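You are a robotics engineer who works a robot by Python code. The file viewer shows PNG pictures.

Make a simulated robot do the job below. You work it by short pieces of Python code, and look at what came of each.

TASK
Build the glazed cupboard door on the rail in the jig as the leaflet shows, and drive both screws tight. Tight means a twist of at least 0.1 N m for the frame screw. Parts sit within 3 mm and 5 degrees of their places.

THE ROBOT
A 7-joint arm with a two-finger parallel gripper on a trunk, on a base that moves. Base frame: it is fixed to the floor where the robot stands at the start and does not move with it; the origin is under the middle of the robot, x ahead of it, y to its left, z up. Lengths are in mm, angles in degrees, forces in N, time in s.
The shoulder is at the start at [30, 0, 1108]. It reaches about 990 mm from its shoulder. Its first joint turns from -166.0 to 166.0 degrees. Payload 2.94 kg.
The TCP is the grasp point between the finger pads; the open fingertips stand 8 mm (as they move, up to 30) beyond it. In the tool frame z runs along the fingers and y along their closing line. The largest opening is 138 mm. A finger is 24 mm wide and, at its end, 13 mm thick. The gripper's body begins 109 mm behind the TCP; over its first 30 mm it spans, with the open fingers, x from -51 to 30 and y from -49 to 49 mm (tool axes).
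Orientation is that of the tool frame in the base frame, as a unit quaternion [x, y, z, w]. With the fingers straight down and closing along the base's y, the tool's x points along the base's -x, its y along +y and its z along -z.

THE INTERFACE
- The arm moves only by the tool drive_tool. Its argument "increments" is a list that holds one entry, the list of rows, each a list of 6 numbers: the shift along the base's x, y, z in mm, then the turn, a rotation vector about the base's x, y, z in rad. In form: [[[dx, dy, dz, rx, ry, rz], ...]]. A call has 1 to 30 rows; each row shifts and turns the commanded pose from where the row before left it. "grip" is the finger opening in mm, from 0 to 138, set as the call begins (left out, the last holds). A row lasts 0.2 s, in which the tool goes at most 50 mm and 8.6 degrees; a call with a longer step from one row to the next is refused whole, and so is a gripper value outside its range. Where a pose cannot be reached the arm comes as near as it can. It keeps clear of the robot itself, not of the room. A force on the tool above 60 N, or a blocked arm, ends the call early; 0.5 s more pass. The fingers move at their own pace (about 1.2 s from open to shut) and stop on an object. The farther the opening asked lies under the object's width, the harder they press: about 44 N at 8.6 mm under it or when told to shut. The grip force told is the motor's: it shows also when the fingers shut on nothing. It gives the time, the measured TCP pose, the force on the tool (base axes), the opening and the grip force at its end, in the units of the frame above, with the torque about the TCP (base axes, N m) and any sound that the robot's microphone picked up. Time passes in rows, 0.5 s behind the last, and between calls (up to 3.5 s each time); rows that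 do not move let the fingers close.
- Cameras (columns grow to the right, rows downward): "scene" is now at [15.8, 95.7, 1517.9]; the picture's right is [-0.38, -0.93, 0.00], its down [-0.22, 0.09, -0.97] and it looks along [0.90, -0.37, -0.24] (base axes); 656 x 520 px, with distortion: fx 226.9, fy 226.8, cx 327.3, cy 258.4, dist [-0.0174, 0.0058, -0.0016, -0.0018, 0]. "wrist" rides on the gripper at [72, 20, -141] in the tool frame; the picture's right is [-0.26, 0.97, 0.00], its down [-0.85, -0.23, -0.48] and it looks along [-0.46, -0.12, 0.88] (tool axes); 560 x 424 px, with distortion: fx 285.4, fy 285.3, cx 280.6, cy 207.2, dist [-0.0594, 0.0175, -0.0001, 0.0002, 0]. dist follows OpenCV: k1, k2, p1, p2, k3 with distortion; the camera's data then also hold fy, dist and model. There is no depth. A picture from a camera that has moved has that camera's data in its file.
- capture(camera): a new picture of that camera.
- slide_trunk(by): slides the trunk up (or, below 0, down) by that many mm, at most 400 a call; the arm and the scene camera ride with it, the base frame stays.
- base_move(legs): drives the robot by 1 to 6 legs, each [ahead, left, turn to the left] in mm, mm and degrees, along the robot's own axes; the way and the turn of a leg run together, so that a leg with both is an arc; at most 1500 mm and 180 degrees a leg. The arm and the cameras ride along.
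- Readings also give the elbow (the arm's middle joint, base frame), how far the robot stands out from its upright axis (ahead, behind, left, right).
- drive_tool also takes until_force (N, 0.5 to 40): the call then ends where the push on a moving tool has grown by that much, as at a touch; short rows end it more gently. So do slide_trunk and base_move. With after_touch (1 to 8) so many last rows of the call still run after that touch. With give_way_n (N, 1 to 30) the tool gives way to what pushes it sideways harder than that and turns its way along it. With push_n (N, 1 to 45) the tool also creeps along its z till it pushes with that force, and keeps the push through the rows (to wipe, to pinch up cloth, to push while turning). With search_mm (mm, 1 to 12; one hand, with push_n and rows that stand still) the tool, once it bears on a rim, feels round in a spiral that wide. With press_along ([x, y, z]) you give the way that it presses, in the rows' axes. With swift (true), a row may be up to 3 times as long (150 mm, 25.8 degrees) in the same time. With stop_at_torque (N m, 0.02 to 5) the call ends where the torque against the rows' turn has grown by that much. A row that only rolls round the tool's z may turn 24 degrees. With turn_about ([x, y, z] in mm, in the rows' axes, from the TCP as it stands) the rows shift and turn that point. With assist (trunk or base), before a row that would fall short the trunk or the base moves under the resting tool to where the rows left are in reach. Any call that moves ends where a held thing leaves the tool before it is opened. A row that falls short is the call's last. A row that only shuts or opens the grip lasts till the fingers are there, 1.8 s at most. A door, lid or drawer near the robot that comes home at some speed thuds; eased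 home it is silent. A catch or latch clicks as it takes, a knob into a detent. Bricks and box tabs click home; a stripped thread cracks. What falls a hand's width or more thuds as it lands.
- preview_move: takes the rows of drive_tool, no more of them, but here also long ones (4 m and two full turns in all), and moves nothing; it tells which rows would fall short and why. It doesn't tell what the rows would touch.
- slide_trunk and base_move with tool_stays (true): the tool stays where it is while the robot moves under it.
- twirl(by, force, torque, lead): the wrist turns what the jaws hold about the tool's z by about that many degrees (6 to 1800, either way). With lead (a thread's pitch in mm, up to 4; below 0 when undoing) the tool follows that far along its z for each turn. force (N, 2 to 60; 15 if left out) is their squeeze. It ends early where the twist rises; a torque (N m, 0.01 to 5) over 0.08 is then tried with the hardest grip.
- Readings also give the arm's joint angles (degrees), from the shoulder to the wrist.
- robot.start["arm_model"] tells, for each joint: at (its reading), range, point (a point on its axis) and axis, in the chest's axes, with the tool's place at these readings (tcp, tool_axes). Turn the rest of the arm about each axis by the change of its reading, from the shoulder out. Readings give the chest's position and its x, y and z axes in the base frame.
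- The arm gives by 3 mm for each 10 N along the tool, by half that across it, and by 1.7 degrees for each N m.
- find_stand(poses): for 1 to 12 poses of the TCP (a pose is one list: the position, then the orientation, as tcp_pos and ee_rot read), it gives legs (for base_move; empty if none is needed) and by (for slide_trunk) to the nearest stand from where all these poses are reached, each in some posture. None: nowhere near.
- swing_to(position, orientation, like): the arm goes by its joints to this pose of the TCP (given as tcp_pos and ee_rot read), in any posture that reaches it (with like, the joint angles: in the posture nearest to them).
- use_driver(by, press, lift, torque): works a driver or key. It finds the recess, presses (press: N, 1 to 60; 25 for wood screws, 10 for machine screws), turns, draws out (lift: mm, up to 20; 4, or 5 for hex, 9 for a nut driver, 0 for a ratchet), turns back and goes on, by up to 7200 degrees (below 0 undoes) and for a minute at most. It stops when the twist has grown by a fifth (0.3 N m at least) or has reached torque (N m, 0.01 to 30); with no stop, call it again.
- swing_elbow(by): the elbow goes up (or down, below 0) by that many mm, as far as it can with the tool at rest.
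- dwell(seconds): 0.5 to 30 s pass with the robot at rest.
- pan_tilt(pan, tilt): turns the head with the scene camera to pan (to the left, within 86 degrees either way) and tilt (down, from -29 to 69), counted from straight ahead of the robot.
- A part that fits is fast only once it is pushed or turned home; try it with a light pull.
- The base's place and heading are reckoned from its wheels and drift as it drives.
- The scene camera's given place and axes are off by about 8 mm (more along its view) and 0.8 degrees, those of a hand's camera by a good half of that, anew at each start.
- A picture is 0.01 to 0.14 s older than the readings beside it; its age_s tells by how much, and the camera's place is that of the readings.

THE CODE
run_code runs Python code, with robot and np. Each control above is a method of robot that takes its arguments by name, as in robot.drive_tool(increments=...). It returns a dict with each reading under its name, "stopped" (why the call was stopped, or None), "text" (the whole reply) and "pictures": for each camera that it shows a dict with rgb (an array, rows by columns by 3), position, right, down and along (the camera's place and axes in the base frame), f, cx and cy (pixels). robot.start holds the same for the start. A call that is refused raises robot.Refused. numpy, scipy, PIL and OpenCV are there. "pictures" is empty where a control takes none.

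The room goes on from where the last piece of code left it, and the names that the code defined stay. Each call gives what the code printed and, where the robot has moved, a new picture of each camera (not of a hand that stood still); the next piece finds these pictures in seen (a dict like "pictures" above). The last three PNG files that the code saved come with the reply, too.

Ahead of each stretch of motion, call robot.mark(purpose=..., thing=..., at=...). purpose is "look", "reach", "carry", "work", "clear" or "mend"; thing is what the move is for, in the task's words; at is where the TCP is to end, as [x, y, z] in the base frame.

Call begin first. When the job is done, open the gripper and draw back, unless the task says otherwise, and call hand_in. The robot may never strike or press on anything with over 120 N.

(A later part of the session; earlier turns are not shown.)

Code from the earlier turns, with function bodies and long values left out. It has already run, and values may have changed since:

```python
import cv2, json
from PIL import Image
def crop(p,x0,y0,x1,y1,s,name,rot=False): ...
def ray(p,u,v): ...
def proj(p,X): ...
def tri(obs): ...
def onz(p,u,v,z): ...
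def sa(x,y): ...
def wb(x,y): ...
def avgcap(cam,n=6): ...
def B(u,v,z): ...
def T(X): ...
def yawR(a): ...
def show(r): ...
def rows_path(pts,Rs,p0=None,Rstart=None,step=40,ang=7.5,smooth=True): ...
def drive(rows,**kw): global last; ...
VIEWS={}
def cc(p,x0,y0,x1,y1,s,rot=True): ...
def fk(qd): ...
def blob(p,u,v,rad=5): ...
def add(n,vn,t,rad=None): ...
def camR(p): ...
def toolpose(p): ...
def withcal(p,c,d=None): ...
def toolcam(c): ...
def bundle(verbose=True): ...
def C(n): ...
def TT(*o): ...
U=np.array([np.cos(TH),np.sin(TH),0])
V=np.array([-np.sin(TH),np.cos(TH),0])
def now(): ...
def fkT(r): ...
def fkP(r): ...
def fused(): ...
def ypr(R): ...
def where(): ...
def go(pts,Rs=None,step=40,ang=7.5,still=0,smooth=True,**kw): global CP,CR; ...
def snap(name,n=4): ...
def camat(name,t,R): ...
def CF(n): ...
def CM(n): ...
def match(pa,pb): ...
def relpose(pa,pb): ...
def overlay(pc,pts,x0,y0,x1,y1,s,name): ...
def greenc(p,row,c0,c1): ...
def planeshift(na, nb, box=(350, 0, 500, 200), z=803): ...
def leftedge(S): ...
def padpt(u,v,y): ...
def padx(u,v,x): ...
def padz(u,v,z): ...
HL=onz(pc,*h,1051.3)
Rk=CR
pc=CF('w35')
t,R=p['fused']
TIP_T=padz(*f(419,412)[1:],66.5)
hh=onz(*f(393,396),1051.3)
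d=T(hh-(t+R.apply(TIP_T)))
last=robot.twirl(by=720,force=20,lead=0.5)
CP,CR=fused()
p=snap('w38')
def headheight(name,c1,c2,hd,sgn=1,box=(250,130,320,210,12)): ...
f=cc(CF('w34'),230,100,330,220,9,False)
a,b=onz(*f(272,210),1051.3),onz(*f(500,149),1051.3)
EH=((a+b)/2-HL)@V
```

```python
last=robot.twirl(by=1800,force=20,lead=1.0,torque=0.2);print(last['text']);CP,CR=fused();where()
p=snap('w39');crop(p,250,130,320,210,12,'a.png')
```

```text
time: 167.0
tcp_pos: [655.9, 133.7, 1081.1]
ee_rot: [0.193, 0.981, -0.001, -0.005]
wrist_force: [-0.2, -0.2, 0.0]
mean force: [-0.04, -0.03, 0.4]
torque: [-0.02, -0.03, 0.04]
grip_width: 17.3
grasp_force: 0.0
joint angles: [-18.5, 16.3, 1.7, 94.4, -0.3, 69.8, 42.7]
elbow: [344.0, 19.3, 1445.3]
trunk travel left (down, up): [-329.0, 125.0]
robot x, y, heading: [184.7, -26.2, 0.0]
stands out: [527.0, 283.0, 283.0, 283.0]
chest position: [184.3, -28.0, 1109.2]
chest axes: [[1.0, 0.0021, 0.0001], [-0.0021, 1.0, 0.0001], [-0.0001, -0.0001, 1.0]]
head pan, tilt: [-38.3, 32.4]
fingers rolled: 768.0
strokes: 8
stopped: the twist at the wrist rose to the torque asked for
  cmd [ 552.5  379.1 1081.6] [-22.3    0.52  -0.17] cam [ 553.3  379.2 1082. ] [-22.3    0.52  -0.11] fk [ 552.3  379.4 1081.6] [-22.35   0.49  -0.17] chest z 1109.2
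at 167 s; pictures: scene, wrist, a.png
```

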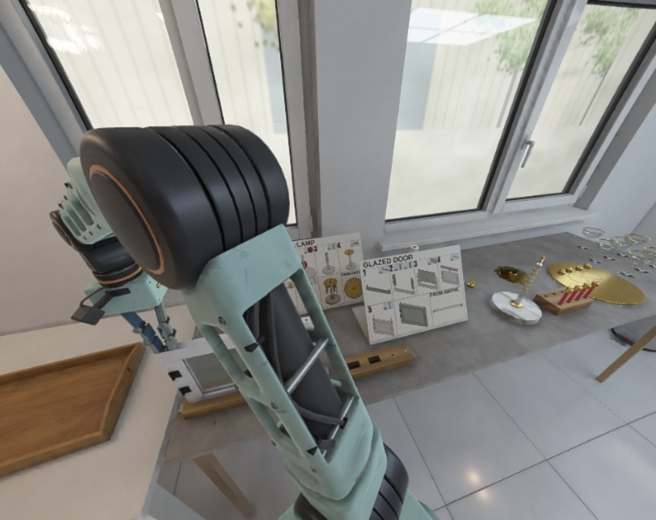

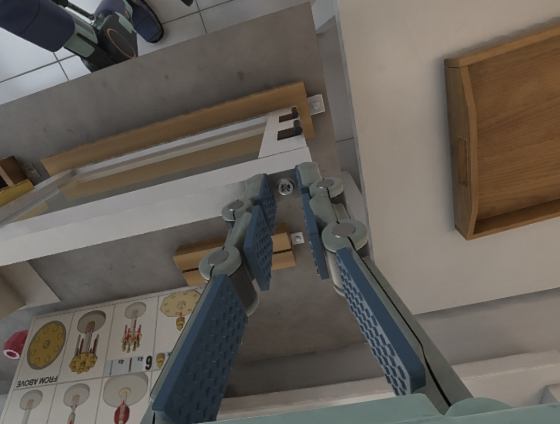

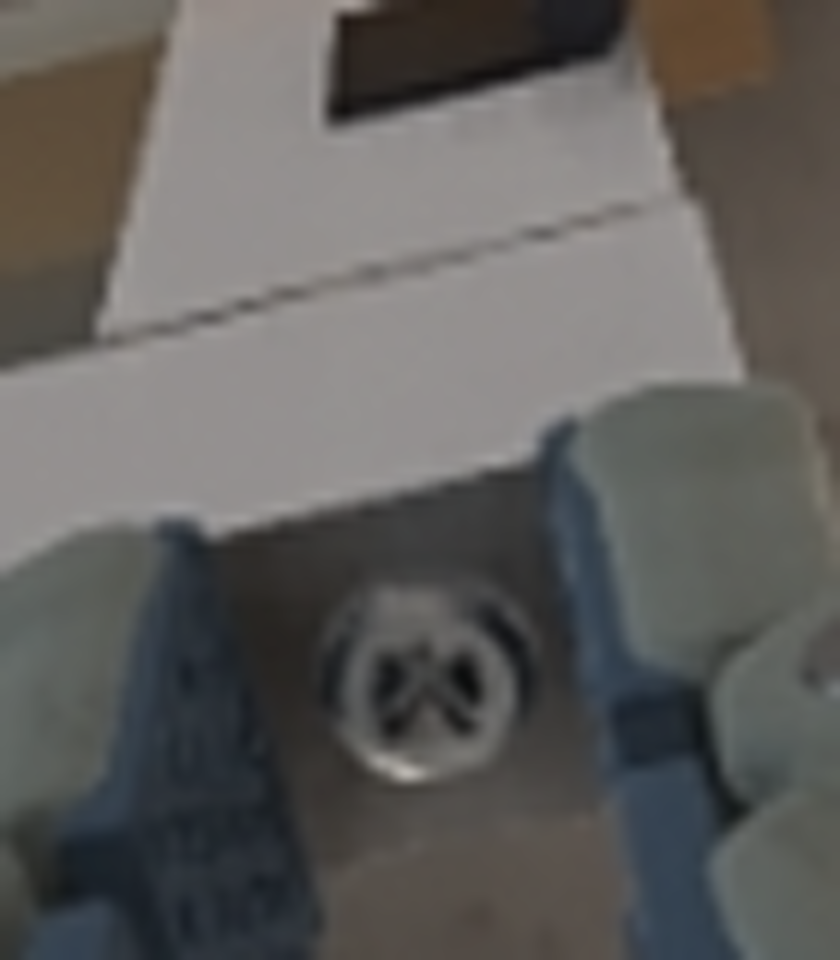

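```python
p=snap('w39',12);pc=CF('w39');t,R=p['fused'];f=cc(pc,250,130,320,210,12,False)
fr=[onz(*f(*x),1051.3) for x in[(220,542),(530,461)]];bk=[onz(*f(*x),1051.3) for x in[(340,872),(600,810)]]
print([T(x) for x in fr+bk])
uc=np.mean([x@U for x in fr+bk]);o,d=ray(*f(427,695));X=o+d*(uc-o@U)/(d@U);print('head',T(X),X[2]-1051.3,R.inv().apply(X-t))
uf=np.mean([x@U for x in fr])
for xy in[(100,345),(690,196),(703,203)]:
    o,d=ray(*f(*xy));print('joint',T(o+d*(uf-o@U)/(d@U)))
im=p['rgb'][165:210,262:310].astype(float);im=np.clip((im/160)**0.7*255,0,255).astype(np.uint8)
Image.fromarray(cv2.resize(im,None,fx=20,fy=20,interpolation=cv2.INTER_LANCZOS4)).save('a.png')
crop(p,0,70,340,280,4,'b.png')
```

```text
[array([ 543.8,  370.4, 1051.3]), array([ 543.6,  386.7, 1051.3]), array([ 563.6,  371.5, 1051.3]), array([ 563.5,  385.7, 1051.3])]
head [ 553.6  378.7 1053.9] 2.5525698519618345 [-1.38685068 -0.35050245 27.70118267]
joint [ 543.7  361.  1013.6]
joint [ 543.7  397.7 1013.7]
joint [ 543.7  398.4 1015.7]
at 167 s; pictures: a.png, b.png
```

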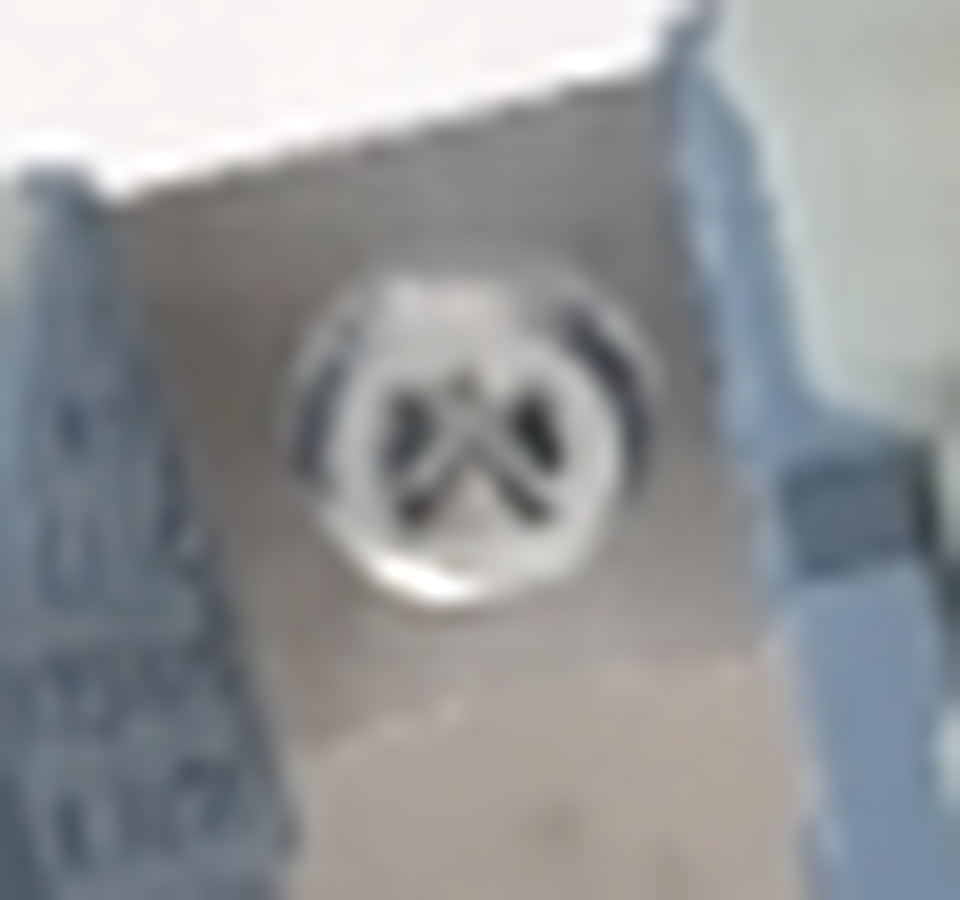

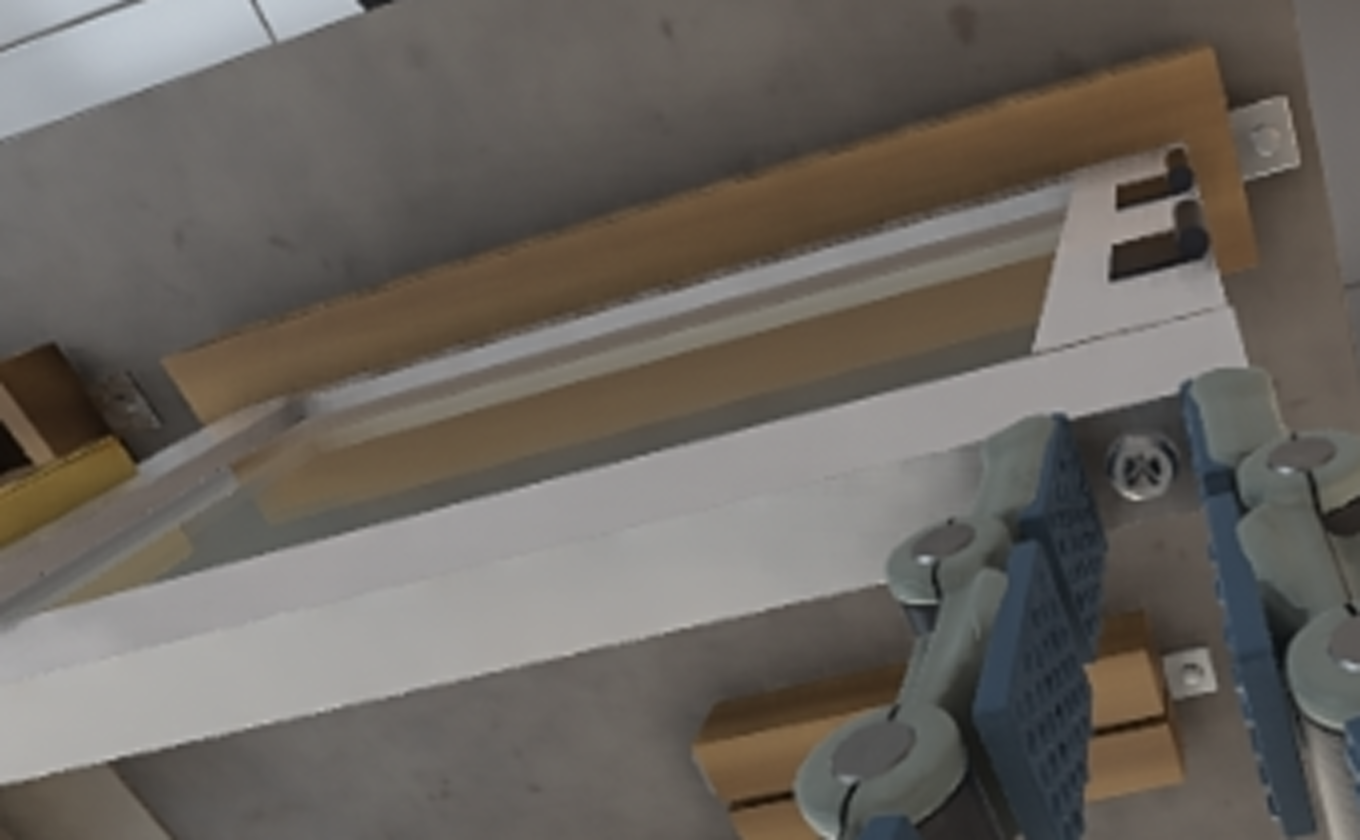

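```python
R2=yawR(-22.95)
robot.mark(purpose='clear',thing='first frame screw',at=B(552,379,1105).tolist())
g=B(533.2,-258.0,872)
rows=rows_path([CP+[0,0,22],B(548,345,1114),B(530,10,1110),B(526,-110,1040),B(533,-250,925),g+[0,0,24]],[CR]+[R2]*5,CP,CR,step=38)
print(robot.preview_move(increments=[rows])['text'],np.round(rows[:2],1))
robot.mark(purpose='reach',thing='second frame screw',at=g.tolist())
drive(rows,grip=22);CP,CR=g+[0,0,24],R2;where()
p=snap('w40');pc=CF('w40');overlay(pc,[B(533.2,-258,853.3)],240,140,330,230,10,'a.png')
S6=avgcap('scene');crop(S6,140,290,370,430,5,'b.png')
```

```text
every row is in reach [[  0.    0.   12.9   0.    0.    0. ]
 [ -9.  -15.3  14.5  -0.   -0.   -0. ]]
t 171.9 stop None uvz [ 533.1 -255.7  895.6] ypr [-23.18   0.     0.  ] F [-0.5 -0.  -0.1] M [0.01, -0.02, 0.02] w 21.7 gf 0.1 q [41.1, 31.4, -32.4, 111.9, 23.9, 43.4, -64.2]
{"joints allow a turn about the tool's z of": [270.0, -180.0]}
  cmd [ 533.2 -258.   896. ] [-22.95   0.     0.  ] cam [ 531.  -256.4  895.9] [-23.11   0.03  -0.07] fk [ 530.5 -256.7  896.7] [-23.09   0.03  -0.03] chest z 1109.2
at 172 s; pictures: scene, wrist, a.png, b.png
```

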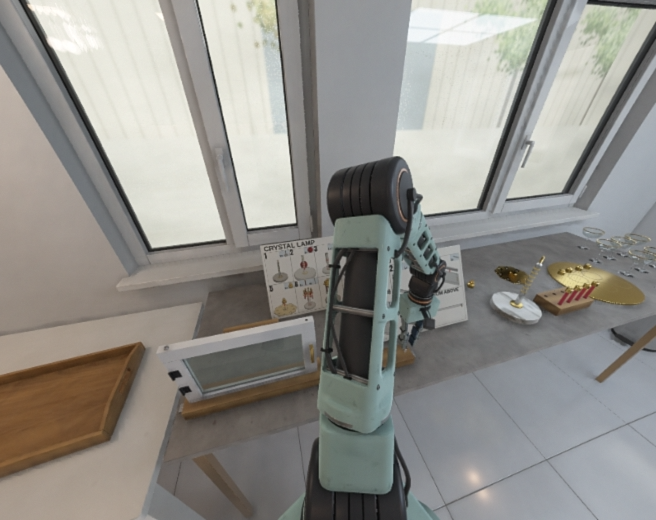

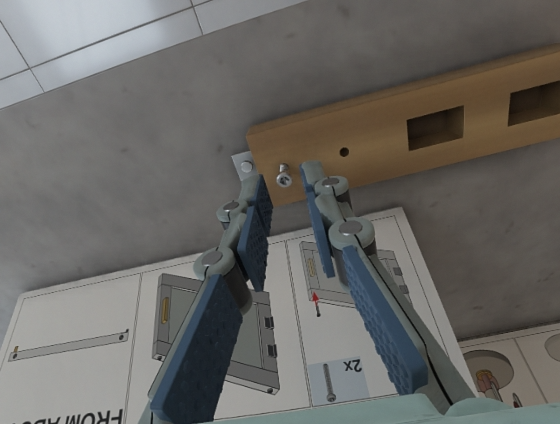

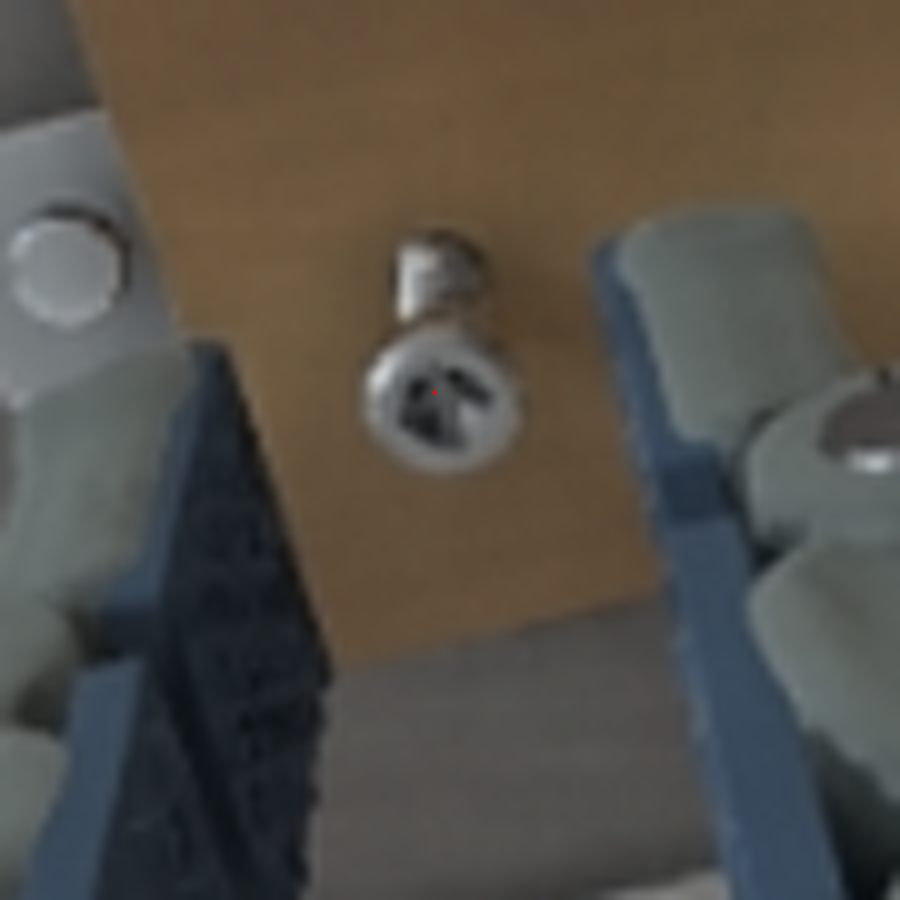

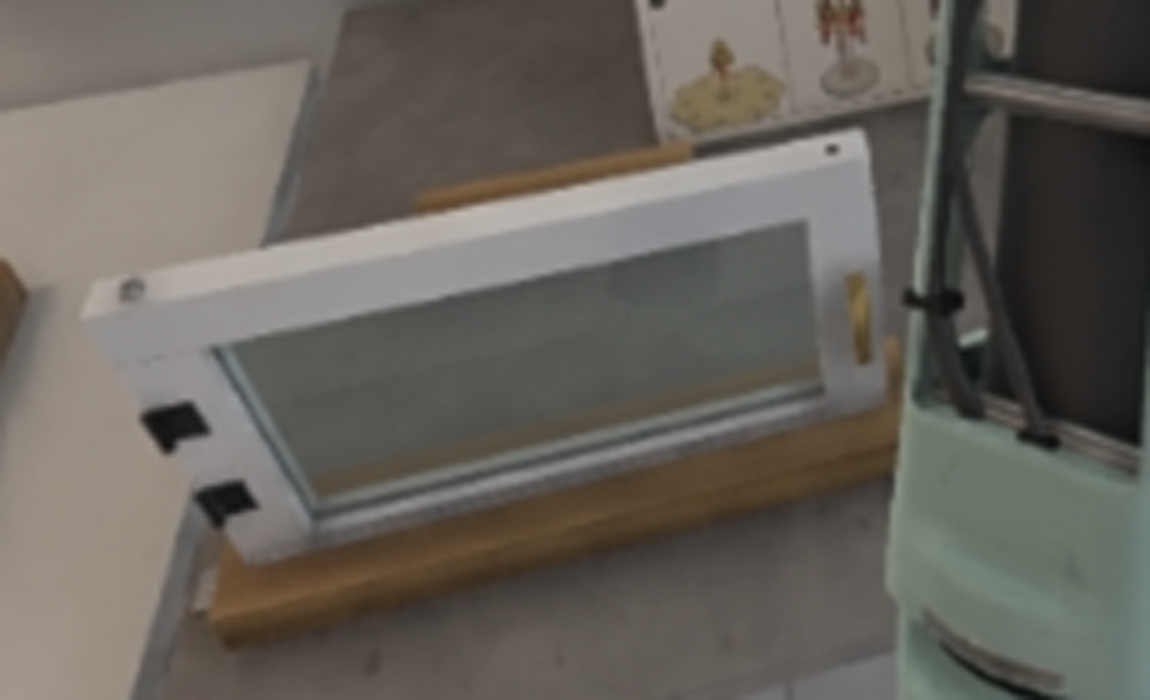

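```python
f=cc(pc,240,140,330,230,10,False);s2=onz(*f(445,407),853.3);print(T(s2))
CP,CR=fused()
go([s2+B(-0.3,0,20.5)],[R2],step=9)
p=snap('w41');crop(p,240,140,330,230,10,'a.png');t,R=p['fused'];print('offset',T(s2-t))
```

```text
[ 534.4 -257.6  853.3]
t 173.2 stop None uvz [ 535.1 -257.8  871.9] ypr [-22.96   0.11  -0.02] F [ 0.2  0.1 -0.9] M [0.01, 0.01, -0.01] w 21.7 gf 0.1 q [42.7, 34.3, -30.4, 111.7, 25.8, 40.8, -65.5]
{"joints allow a turn about the tool's z of": [270.0, -180.0]}
  cmd [ 534.1 -257.6  873.8] [-22.95   0.     0.  ] cam [ 535.6 -259.   872.6] [-23.08   0.01  -0.03] fk [ 533.7 -258.3  873.2] [-23.06   0.05  -0.02] chest z 1109.2
offset [ -0.3   0.8 -19.3]
at 173 s; pictures: scene, wrist, a.png
```

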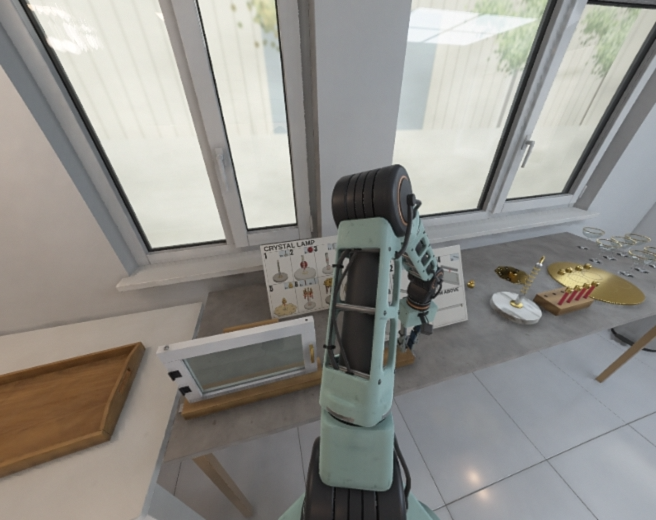

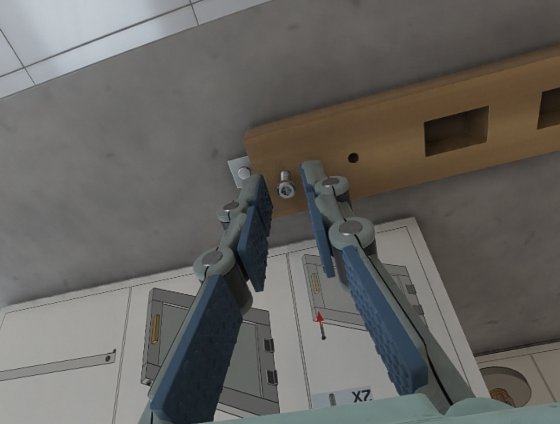

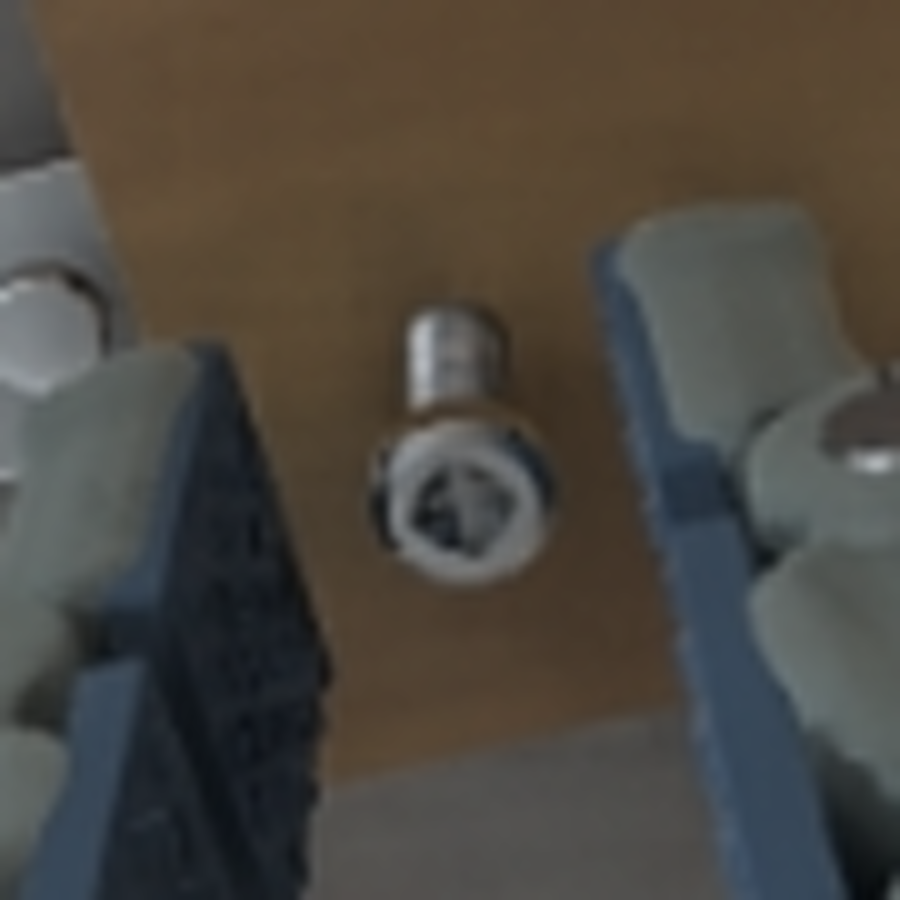

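```python
drive([[0.]*6],grip=0)
p=snap('w42')
if 8<last['grip_width']<13:
    robot.mark(purpose='carry',thing='second frame screw',at=B(552,56,1080).tolist())
    CP,CR=fused();p0=CP.copy();e=B(558,53,1127)
    rows=rows_path([p0+[0,0,33]],[CR],CP,CR,step=11,smooth=False)+rows_path([B(535,-250,950),B(548,-90,1105),B(555,0,1140),e],[R2]*4,p0+[0,0,33],CR,step=36)
    drive(rows+[[0.]*6]);CP,CR=e,R2;where()
    p=snap('w43');crop(p,240,120,320,210,11,'b.png')
```

```text
t 174.2 stop None uvz [ 534.9 -257.9  872. ] ypr [-22.96   0.     0.  ] F [ 0.2 -0.5  0.6] M [0.01, 0.02, -0.01] w 10.8 gf 44.0 q [42.7, 34.3, -30.4, 111.7, 25.8, 40.8, -65.5]
{'mean force': [-0.02, -0.13, -0.07], "joints allow a turn about the tool's z of": [270.0, -180.0]}
t 178.0 stop None uvz [ 560.3   52.5 1126. ] ypr [-22.96   0.11  -0.02] F [-0.4 -0.2 -1.1] M [-0.02, 0.01, -0.01] w 10.8 gf 43.4 q [2.0, -4.7, -20.5, 111.9, -1.9, 72.6, 1.2]
{"joints allow a turn about the tool's z of": [170.0, -170.0]}
  cmd [ 558.   53. 1127.] [-22.95   0.     0.  ] cam [ 559.1   51.5 1125.4] [-23.18   0.09  -0.24] fk [ 558.5   52.7 1124.8] [-22.96   0.09  -0.17] chest z 1108.0
at 178 s; pictures: scene, wrist, b.png
```

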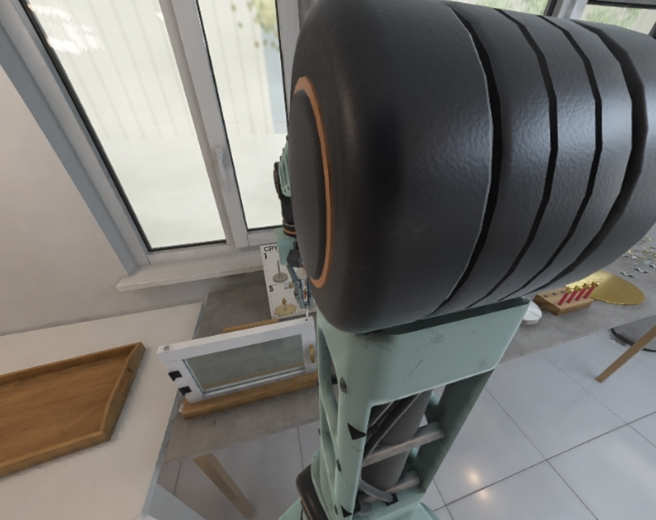

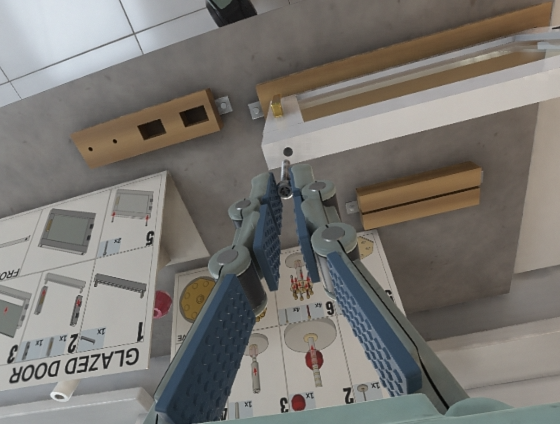

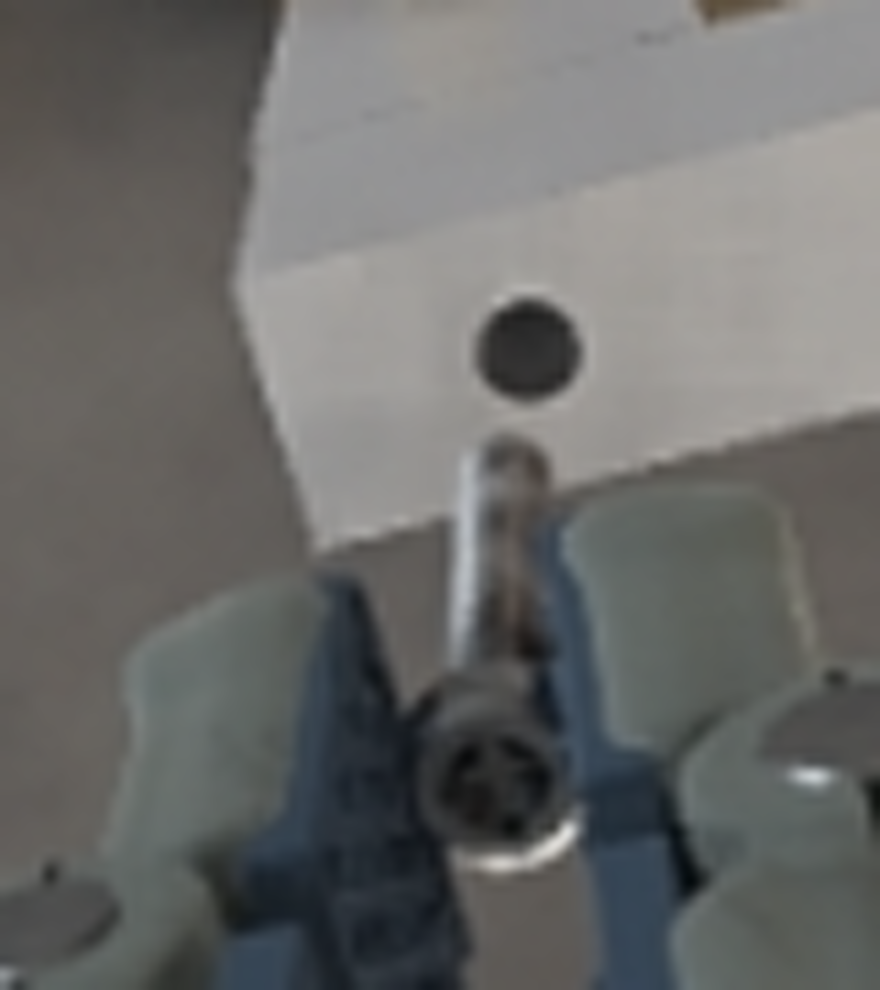

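```python
pc=CF('w43');t,R=VIEWS['w43']['fused'];f=cc(pc,240,120,320,210,11,False)
TIP_T=padz(*f(506,470)[1:],67);print('head',padz(*f(497,788)[1:],19.5),'tip',TIP_T)
HR=onz(pc,*blob(pc,*f(529,349)[1:],7),1051.3);print(T(t),T(HR))
CP,CR=fused();Rk=CR
go([HR+[0,0,3.0]-CR.apply(TIP_T)],[Rk],step=6,still=1)
p=snap('w44');crop(p,250,130,320,210,12,'a.png')
pc=CF('w44');t,R=p['fused'];print('tip',T(t+R.apply(TIP_T)),(proj(pc,HR)-[250,130]+.5)*12)
```

```text
head [ 0.  -0.3 19.5] tip [ 0.4  1.  67. ]
[ 559.3   52.3 1125.4] [ 553.4   56.1 1051.3]
t 179.1 stop None uvz [ 552.6   55.7 1123.7] ypr [-22.6   0.    0. ] F [0.  0.  0.5] M [-0.01, -0.02, 0.0] w 10.8 gf 43.6 q [1.8, -5.6, -20.2, 113.1, -2.1, 72.2, 1.5]
{"joints allow a turn about the tool's z of": [170.0, -170.0]}
  cmd [ 553.9   55.3 1121.3] [-23.03   0.1   -0.14] cam [ 553.2   54.7 1123.7] [-22.58   0.06   0.13] fk [ 552.8   54.8 1122.8] [-22.66   0.03  -0.06] chest z 1108.0
tip [ 552.4   56.1 1056.4] [[436.74178601 379.50128876]]
at 179 s; pictures: scene, wrist, a.png
```

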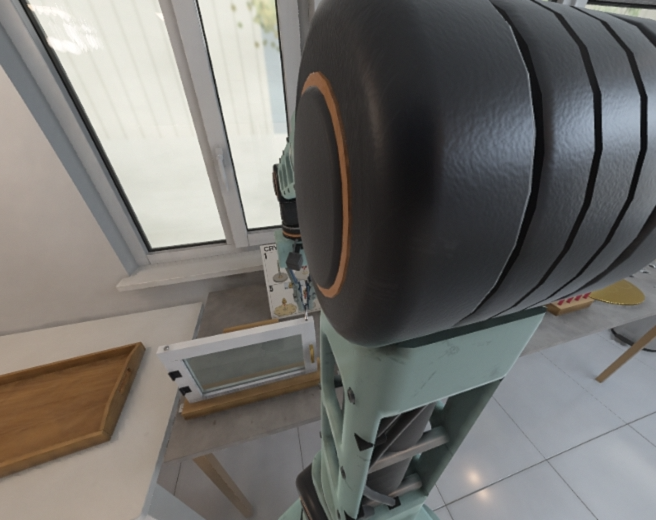

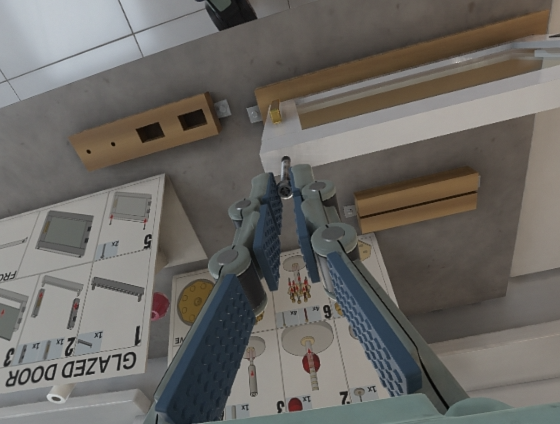

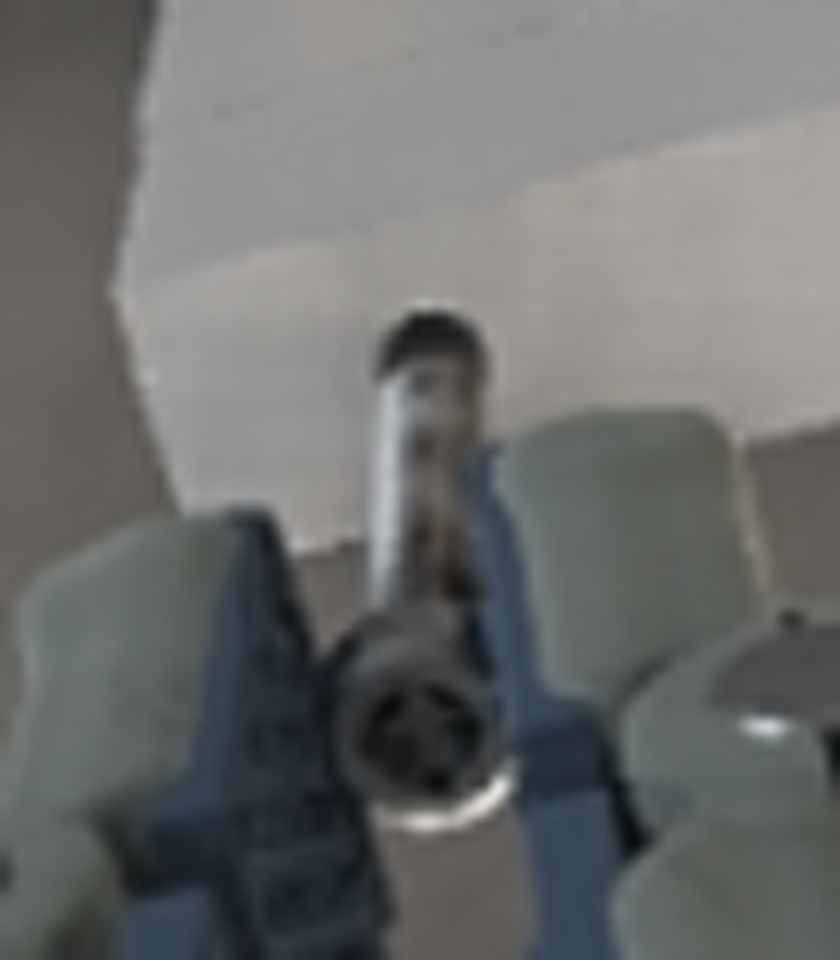

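```python
f=cc(pc,250,130,320,210,12,False);hh=onz(*f(432,366),1051.3);d=T(hh-(t+R.apply(TIP_T)));print(T(hh),d)
go([CP+B(d[0],d[1],-1),CP+B(d[0],d[1],-12)],[Rk,Rk],step=2.2,smooth=False,until_force=3)
p=snap('w45');crop(p,250,130,320,210,12,'a.png')
if not last['stopped']:
    go([CP+B(0,0.8,-32)],[Rk],step=4,smooth=False,until_force=3)
    p=snap('w46');crop(p,250,130,320,210,12,'b.png')
```

```text
[ 552.6   56.1 1051.3] [ 0.1  0.  -5.1]
t 180.8 stop None uvz [ 554.2   55.3 1111. ] ypr [-22.6   0.    0. ] F [-0.4 -0.3 -0.3] M [0.0, 0.0, 0.04] w 10.8 gf 44.3 q [1.9, -5.0, -20.3, 114.8, -1.9, 70.0, 1.3]
{"joints allow a turn about the tool's z of": [170.0, -170.0]}
  cmd [ 554.    55.3 1109.3] [-23.03   0.1   -0.14] cam [ 554.9   53.8 1111.6] [-22.55   0.07  -0.03] fk [ 552.9   55.1 1109.3] [-22.67   0.1   -0.05] chest z 1108.0
t 183.3 stop stopped in row 9: the force on the tool changed by as much as was asked; the commanded pose now lies on the row's line, as far along as the tool got uvz [ 552.2   56.1 1082.9] ypr [-22.6    0.11  -0.02] F [-0.1  0.4  1.2] M [0.02, 0.0, -0.04] w 10.8 gf 43.9 q [2.1, -3.7, -20.4, 118.3, -1.4, 65.3, 0.8]
{"joints allow a turn about the tool's z of": [170.0, -170.0], 'stopped in row 9': "the force on the tool changed by as much as was asked; the commanded pose now lies on the row's line, as far along as the tool got"}
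  cmd [ 552.3   55.7 1082.5] [-22.58   0.08   0.  ] cam [ 552.7   55.  1083. ] [-22.59   0.02  -0.  ] fk [ 552.    56.1 1081.5] [-22.56   0.11   0.03] chest z 1108.0
at 183 s; pictures: scene, wrist, a.png, b.png
```

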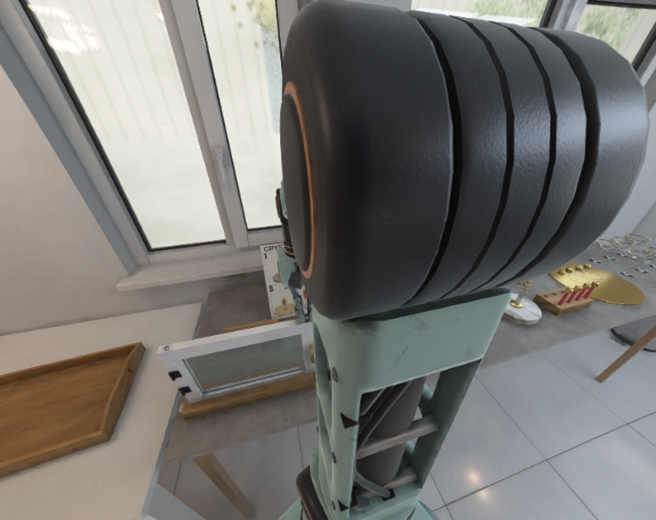

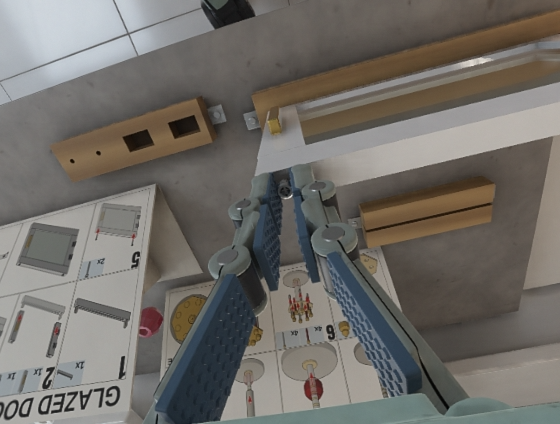

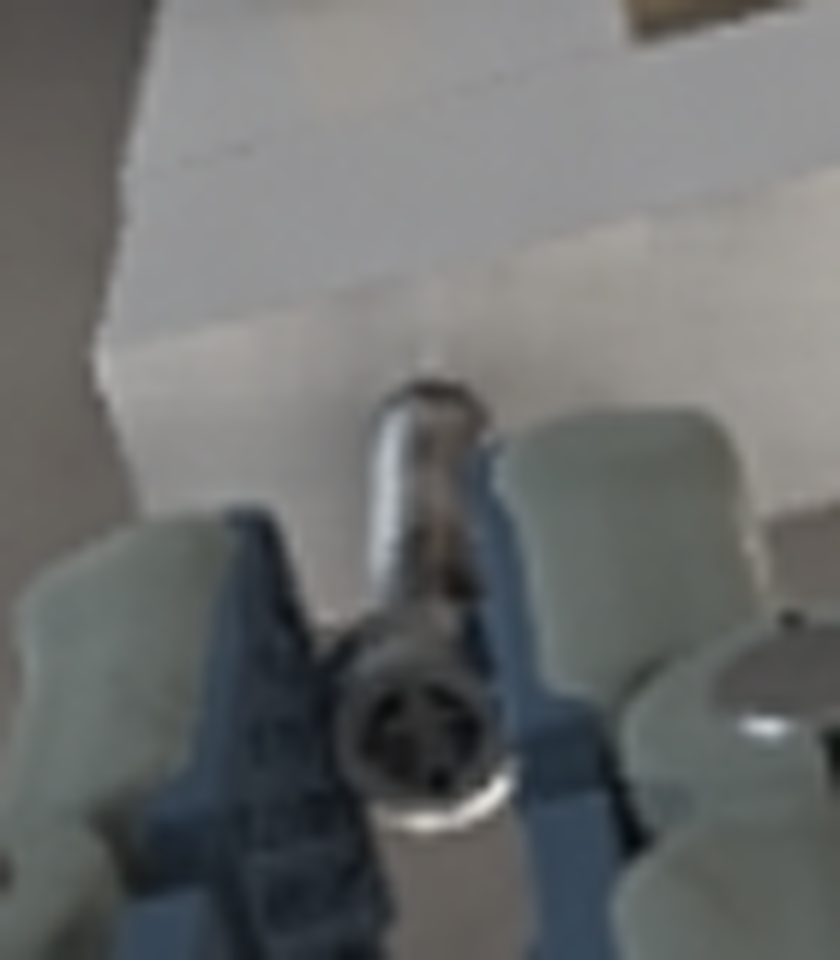

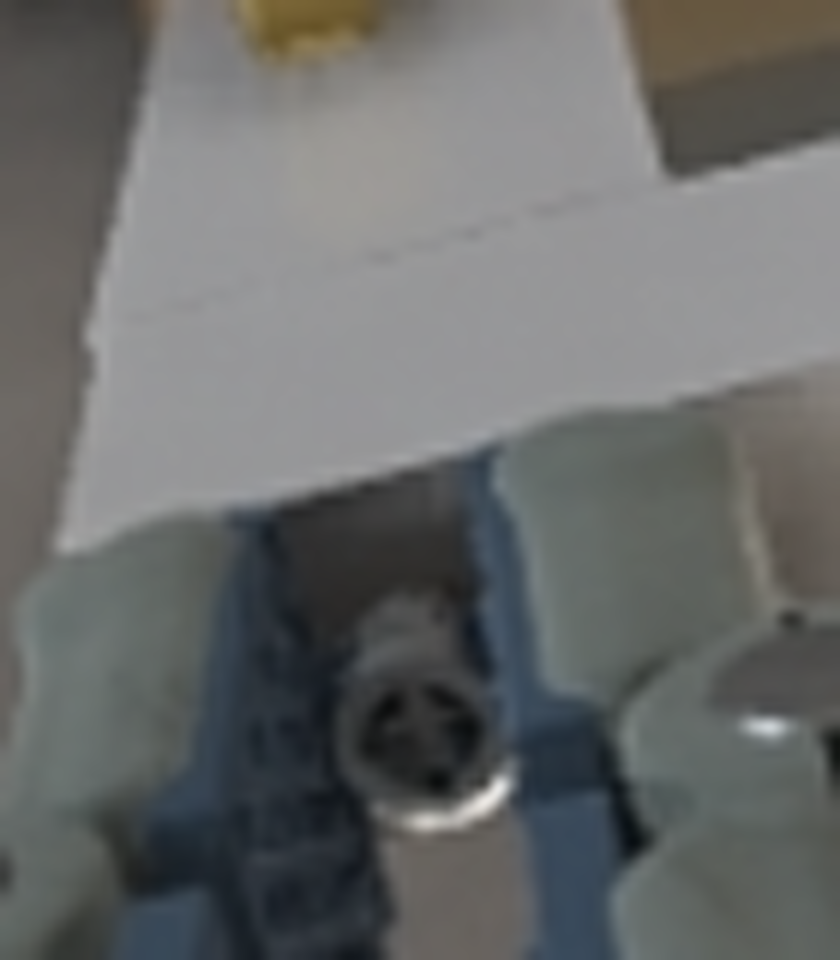

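```python
robot.mark(purpose='work',thing='second frame screw',at=(CP+[0,0,-3]).tolist())
last=robot.twirl(by=1800,force=20,lead=0.8,torque=0.2);print(last['text']);CP,CR=fused();where()
p=snap('w47',10);crop(p,250,130,320,210,12,'a.png')
```

```text
time: 239.9
tcp_pos: [530.9, -164.5, 1081.7]
ee_rot: [0.998, 0.058, -0.004, -0.007]
wrist_force: [-0.6, 0.5, -0.1]
mean force: [0.0, -0.27, -0.11]
torque: [-0.04, 0.0, -0.04]
grip_width: 17.3
grasp_force: 0.1
joint angles: [15.6, -3.0, -8.0, 118.0, 0.1, 65.7, 149.8]
elbow: [229.4, -38.2, 1468.4]
trunk travel left (down, up): [-329.0, 124.0]
robot x, y, heading: [184.7, -26.2, 0.0]
stands out: [445.0, 283.0, 283.0, 283.0]
chest position: [184.3, -27.9, 1108.0]
chest axes: [[1.0, 0.0021, 0.0], [-0.0021, 1.0, 0.0], [0.0, 0.0, 1.0]]
head pan, tilt: [-38.3, 32.4]
fingers rolled: 1590.0
strokes: 10
  cmd [ 553.2   56.  1081.1] [-173.36   -0.38   -0.82] cam [ 554.9   56.9 1081.4] [-173.42   -0.36   -0.82] fk [ 551.8   55.6 1080.3] [-173.32   -0.37   -0.81] chest z 1108.0
at 240 s; pictures: scene, wrist, a.png
```

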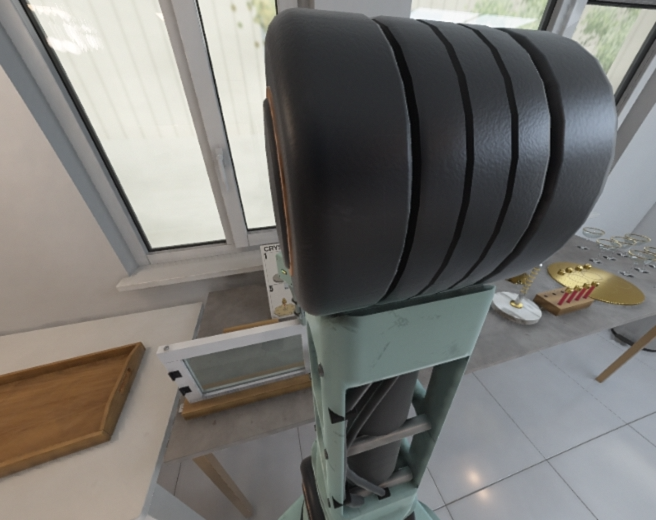

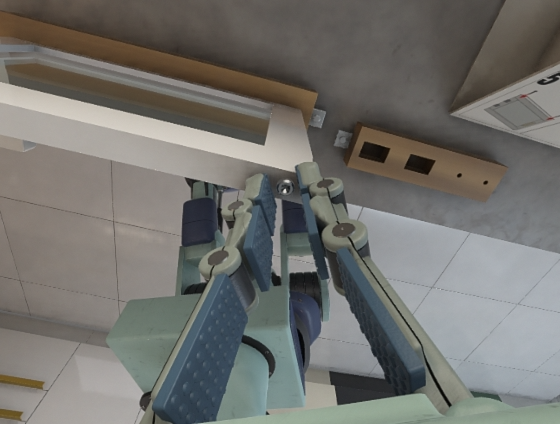

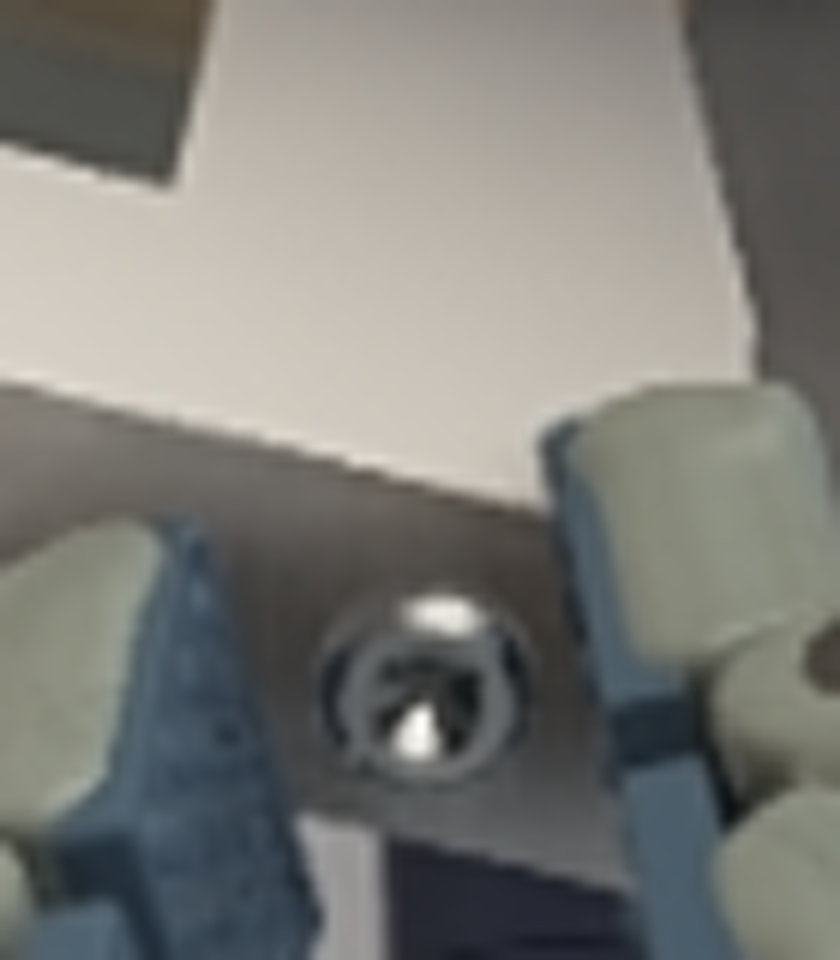

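```python
def headabove(name,e1,e2,hd):
    pc=CF(name);t,R=VIEWS[name]['fused'];f=cc(pc,250,130,320,210,12,False)
    a=[onz(*f(*x),1051.3) for x in e1+e2];uc=np.mean([x@U for x in a]);o,d=ray(*f(*hd));X=o+d*(uc-o@U)/(d@U)
    print([T(x)[0] for x in a],'head',T(X),'above',round(X[2]-1051.3,1),'tool',R.inv().apply(X-t).round(1))
headabove('w47',[(10,383),(540,512)],[(305,815),(620,890)],(427,705))
Rk=CR
go([CP+[0,0,-4.5]],[Rk],step=1,smooth=False,until_force=2.0)
p=snap('w48');crop(p,250,130,320,210,12,'a.png')
```

```text
[np.float64(561.9), np.float64(561.8), np.float64(542.2), np.float64(542.0)] head [ 552.    56.  1055.7] above 4.4 tool [-0.9 -0.3 25.5]
t 241.1 stop stopped in row 3: the force on the tool changed by as much as was asked; the commanded pose now lies on the row's line, as far along as the tool got uvz [ 553.    55.2 1081.6] ypr [-173.34   -0.41   -0.83] F [ 0.5  0.1 -0.1] M [-0.05, 0.02, 0.04] w 17.3 gf 0.0 q [15.6, -3.0, -8.0, 118.0, 0.1, 65.7, 149.7]
{"joints allow a turn about the tool's z of": [20.0, -320.0], 'stopped in row 3': "the force on the tool changed by as much as was asked; the commanded pose now lies on the row's line, as far along as the tool got"}
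  cmd [ 553.2   55.7 1081.1] [-173.3    -0.38   -0.81] cam [ 554.8   56.5 1081.3] [-173.35   -0.35   -0.8 ] fk [ 551.9   55.5 1080.3] [-173.22   -0.36   -0.81] chest z 1108.0
at 241 s; pictures: scene, wrist, a.png
```

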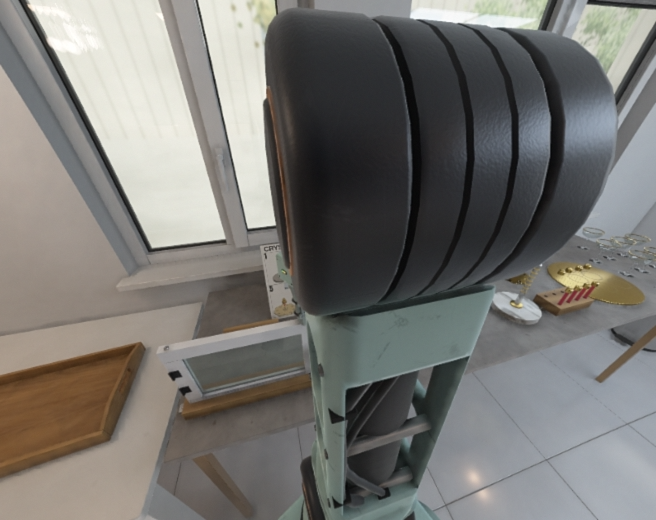

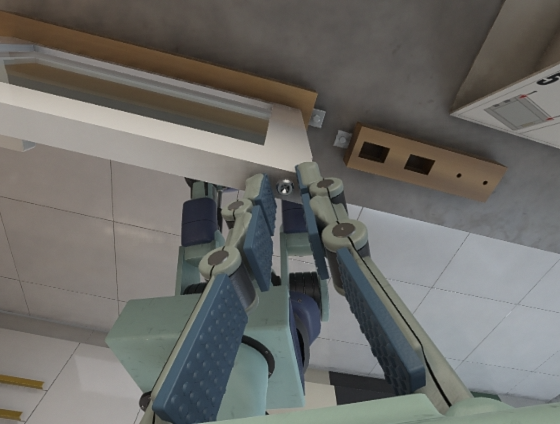

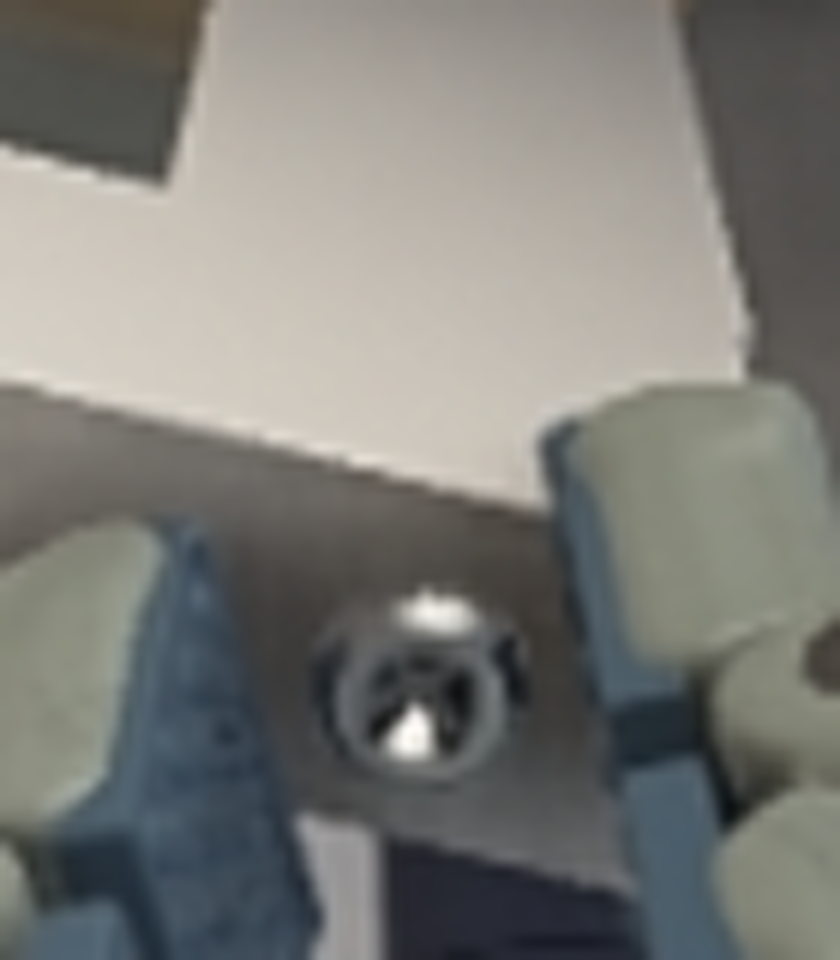

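```python
last=robot.twirl(by=900,force=20,lead=0.3,torque=0.2);print(last['text']);CP,CR=fused();where()
p=snap('w49',10);crop(p,250,130,320,210,12,'a.png')
```

```text
time: 269.5
tcp_pos: [530.7, -164.4, 1081.3]
ee_rot: [-0.67, 0.743, 0.006, 0.0]
wrist_force: [0.9, -0.3, -0.5]
mean force: [-0.01, -0.08, 0.05]
torque: [0.01, 0.02, 0.03]
grip_width: 17.3
grasp_force: 0.0
joint angles: [7.7, -3.3, -15.6, 118.3, -0.4, 65.4, -107.0]
elbow: [226.0, -39.2, 1469.5]
trunk travel left (down, up): [-329.0, 124.0]
robot x, y, heading: [184.7, -26.2, 0.0]
stands out: [396.0, 283.0, 283.0, 283.0]
chest position: [184.3, -27.9, 1108.0]
chest axes: [[1.0, 0.0021, 0.0], [-0.0021, 1.0, 0.0], [0.0, 0.0, 1.0]]
head pan, tilt: [-38.3, 32.4]
fingers rolled: 212.0
strokes: 5
stopped: the twist at the wrist rose to the torque asked for
  cmd [ 552.5   55.1 1080.5] [83.97 -0.57  0.4 ] cam [ 553.2   54.5 1080.5] [83.83 -0.58  0.36] fk [ 551.4   55.4 1079.8] [84.   -0.66  0.34] chest z 1108.0
at 270 s; pictures: scene, wrist, a.png
```

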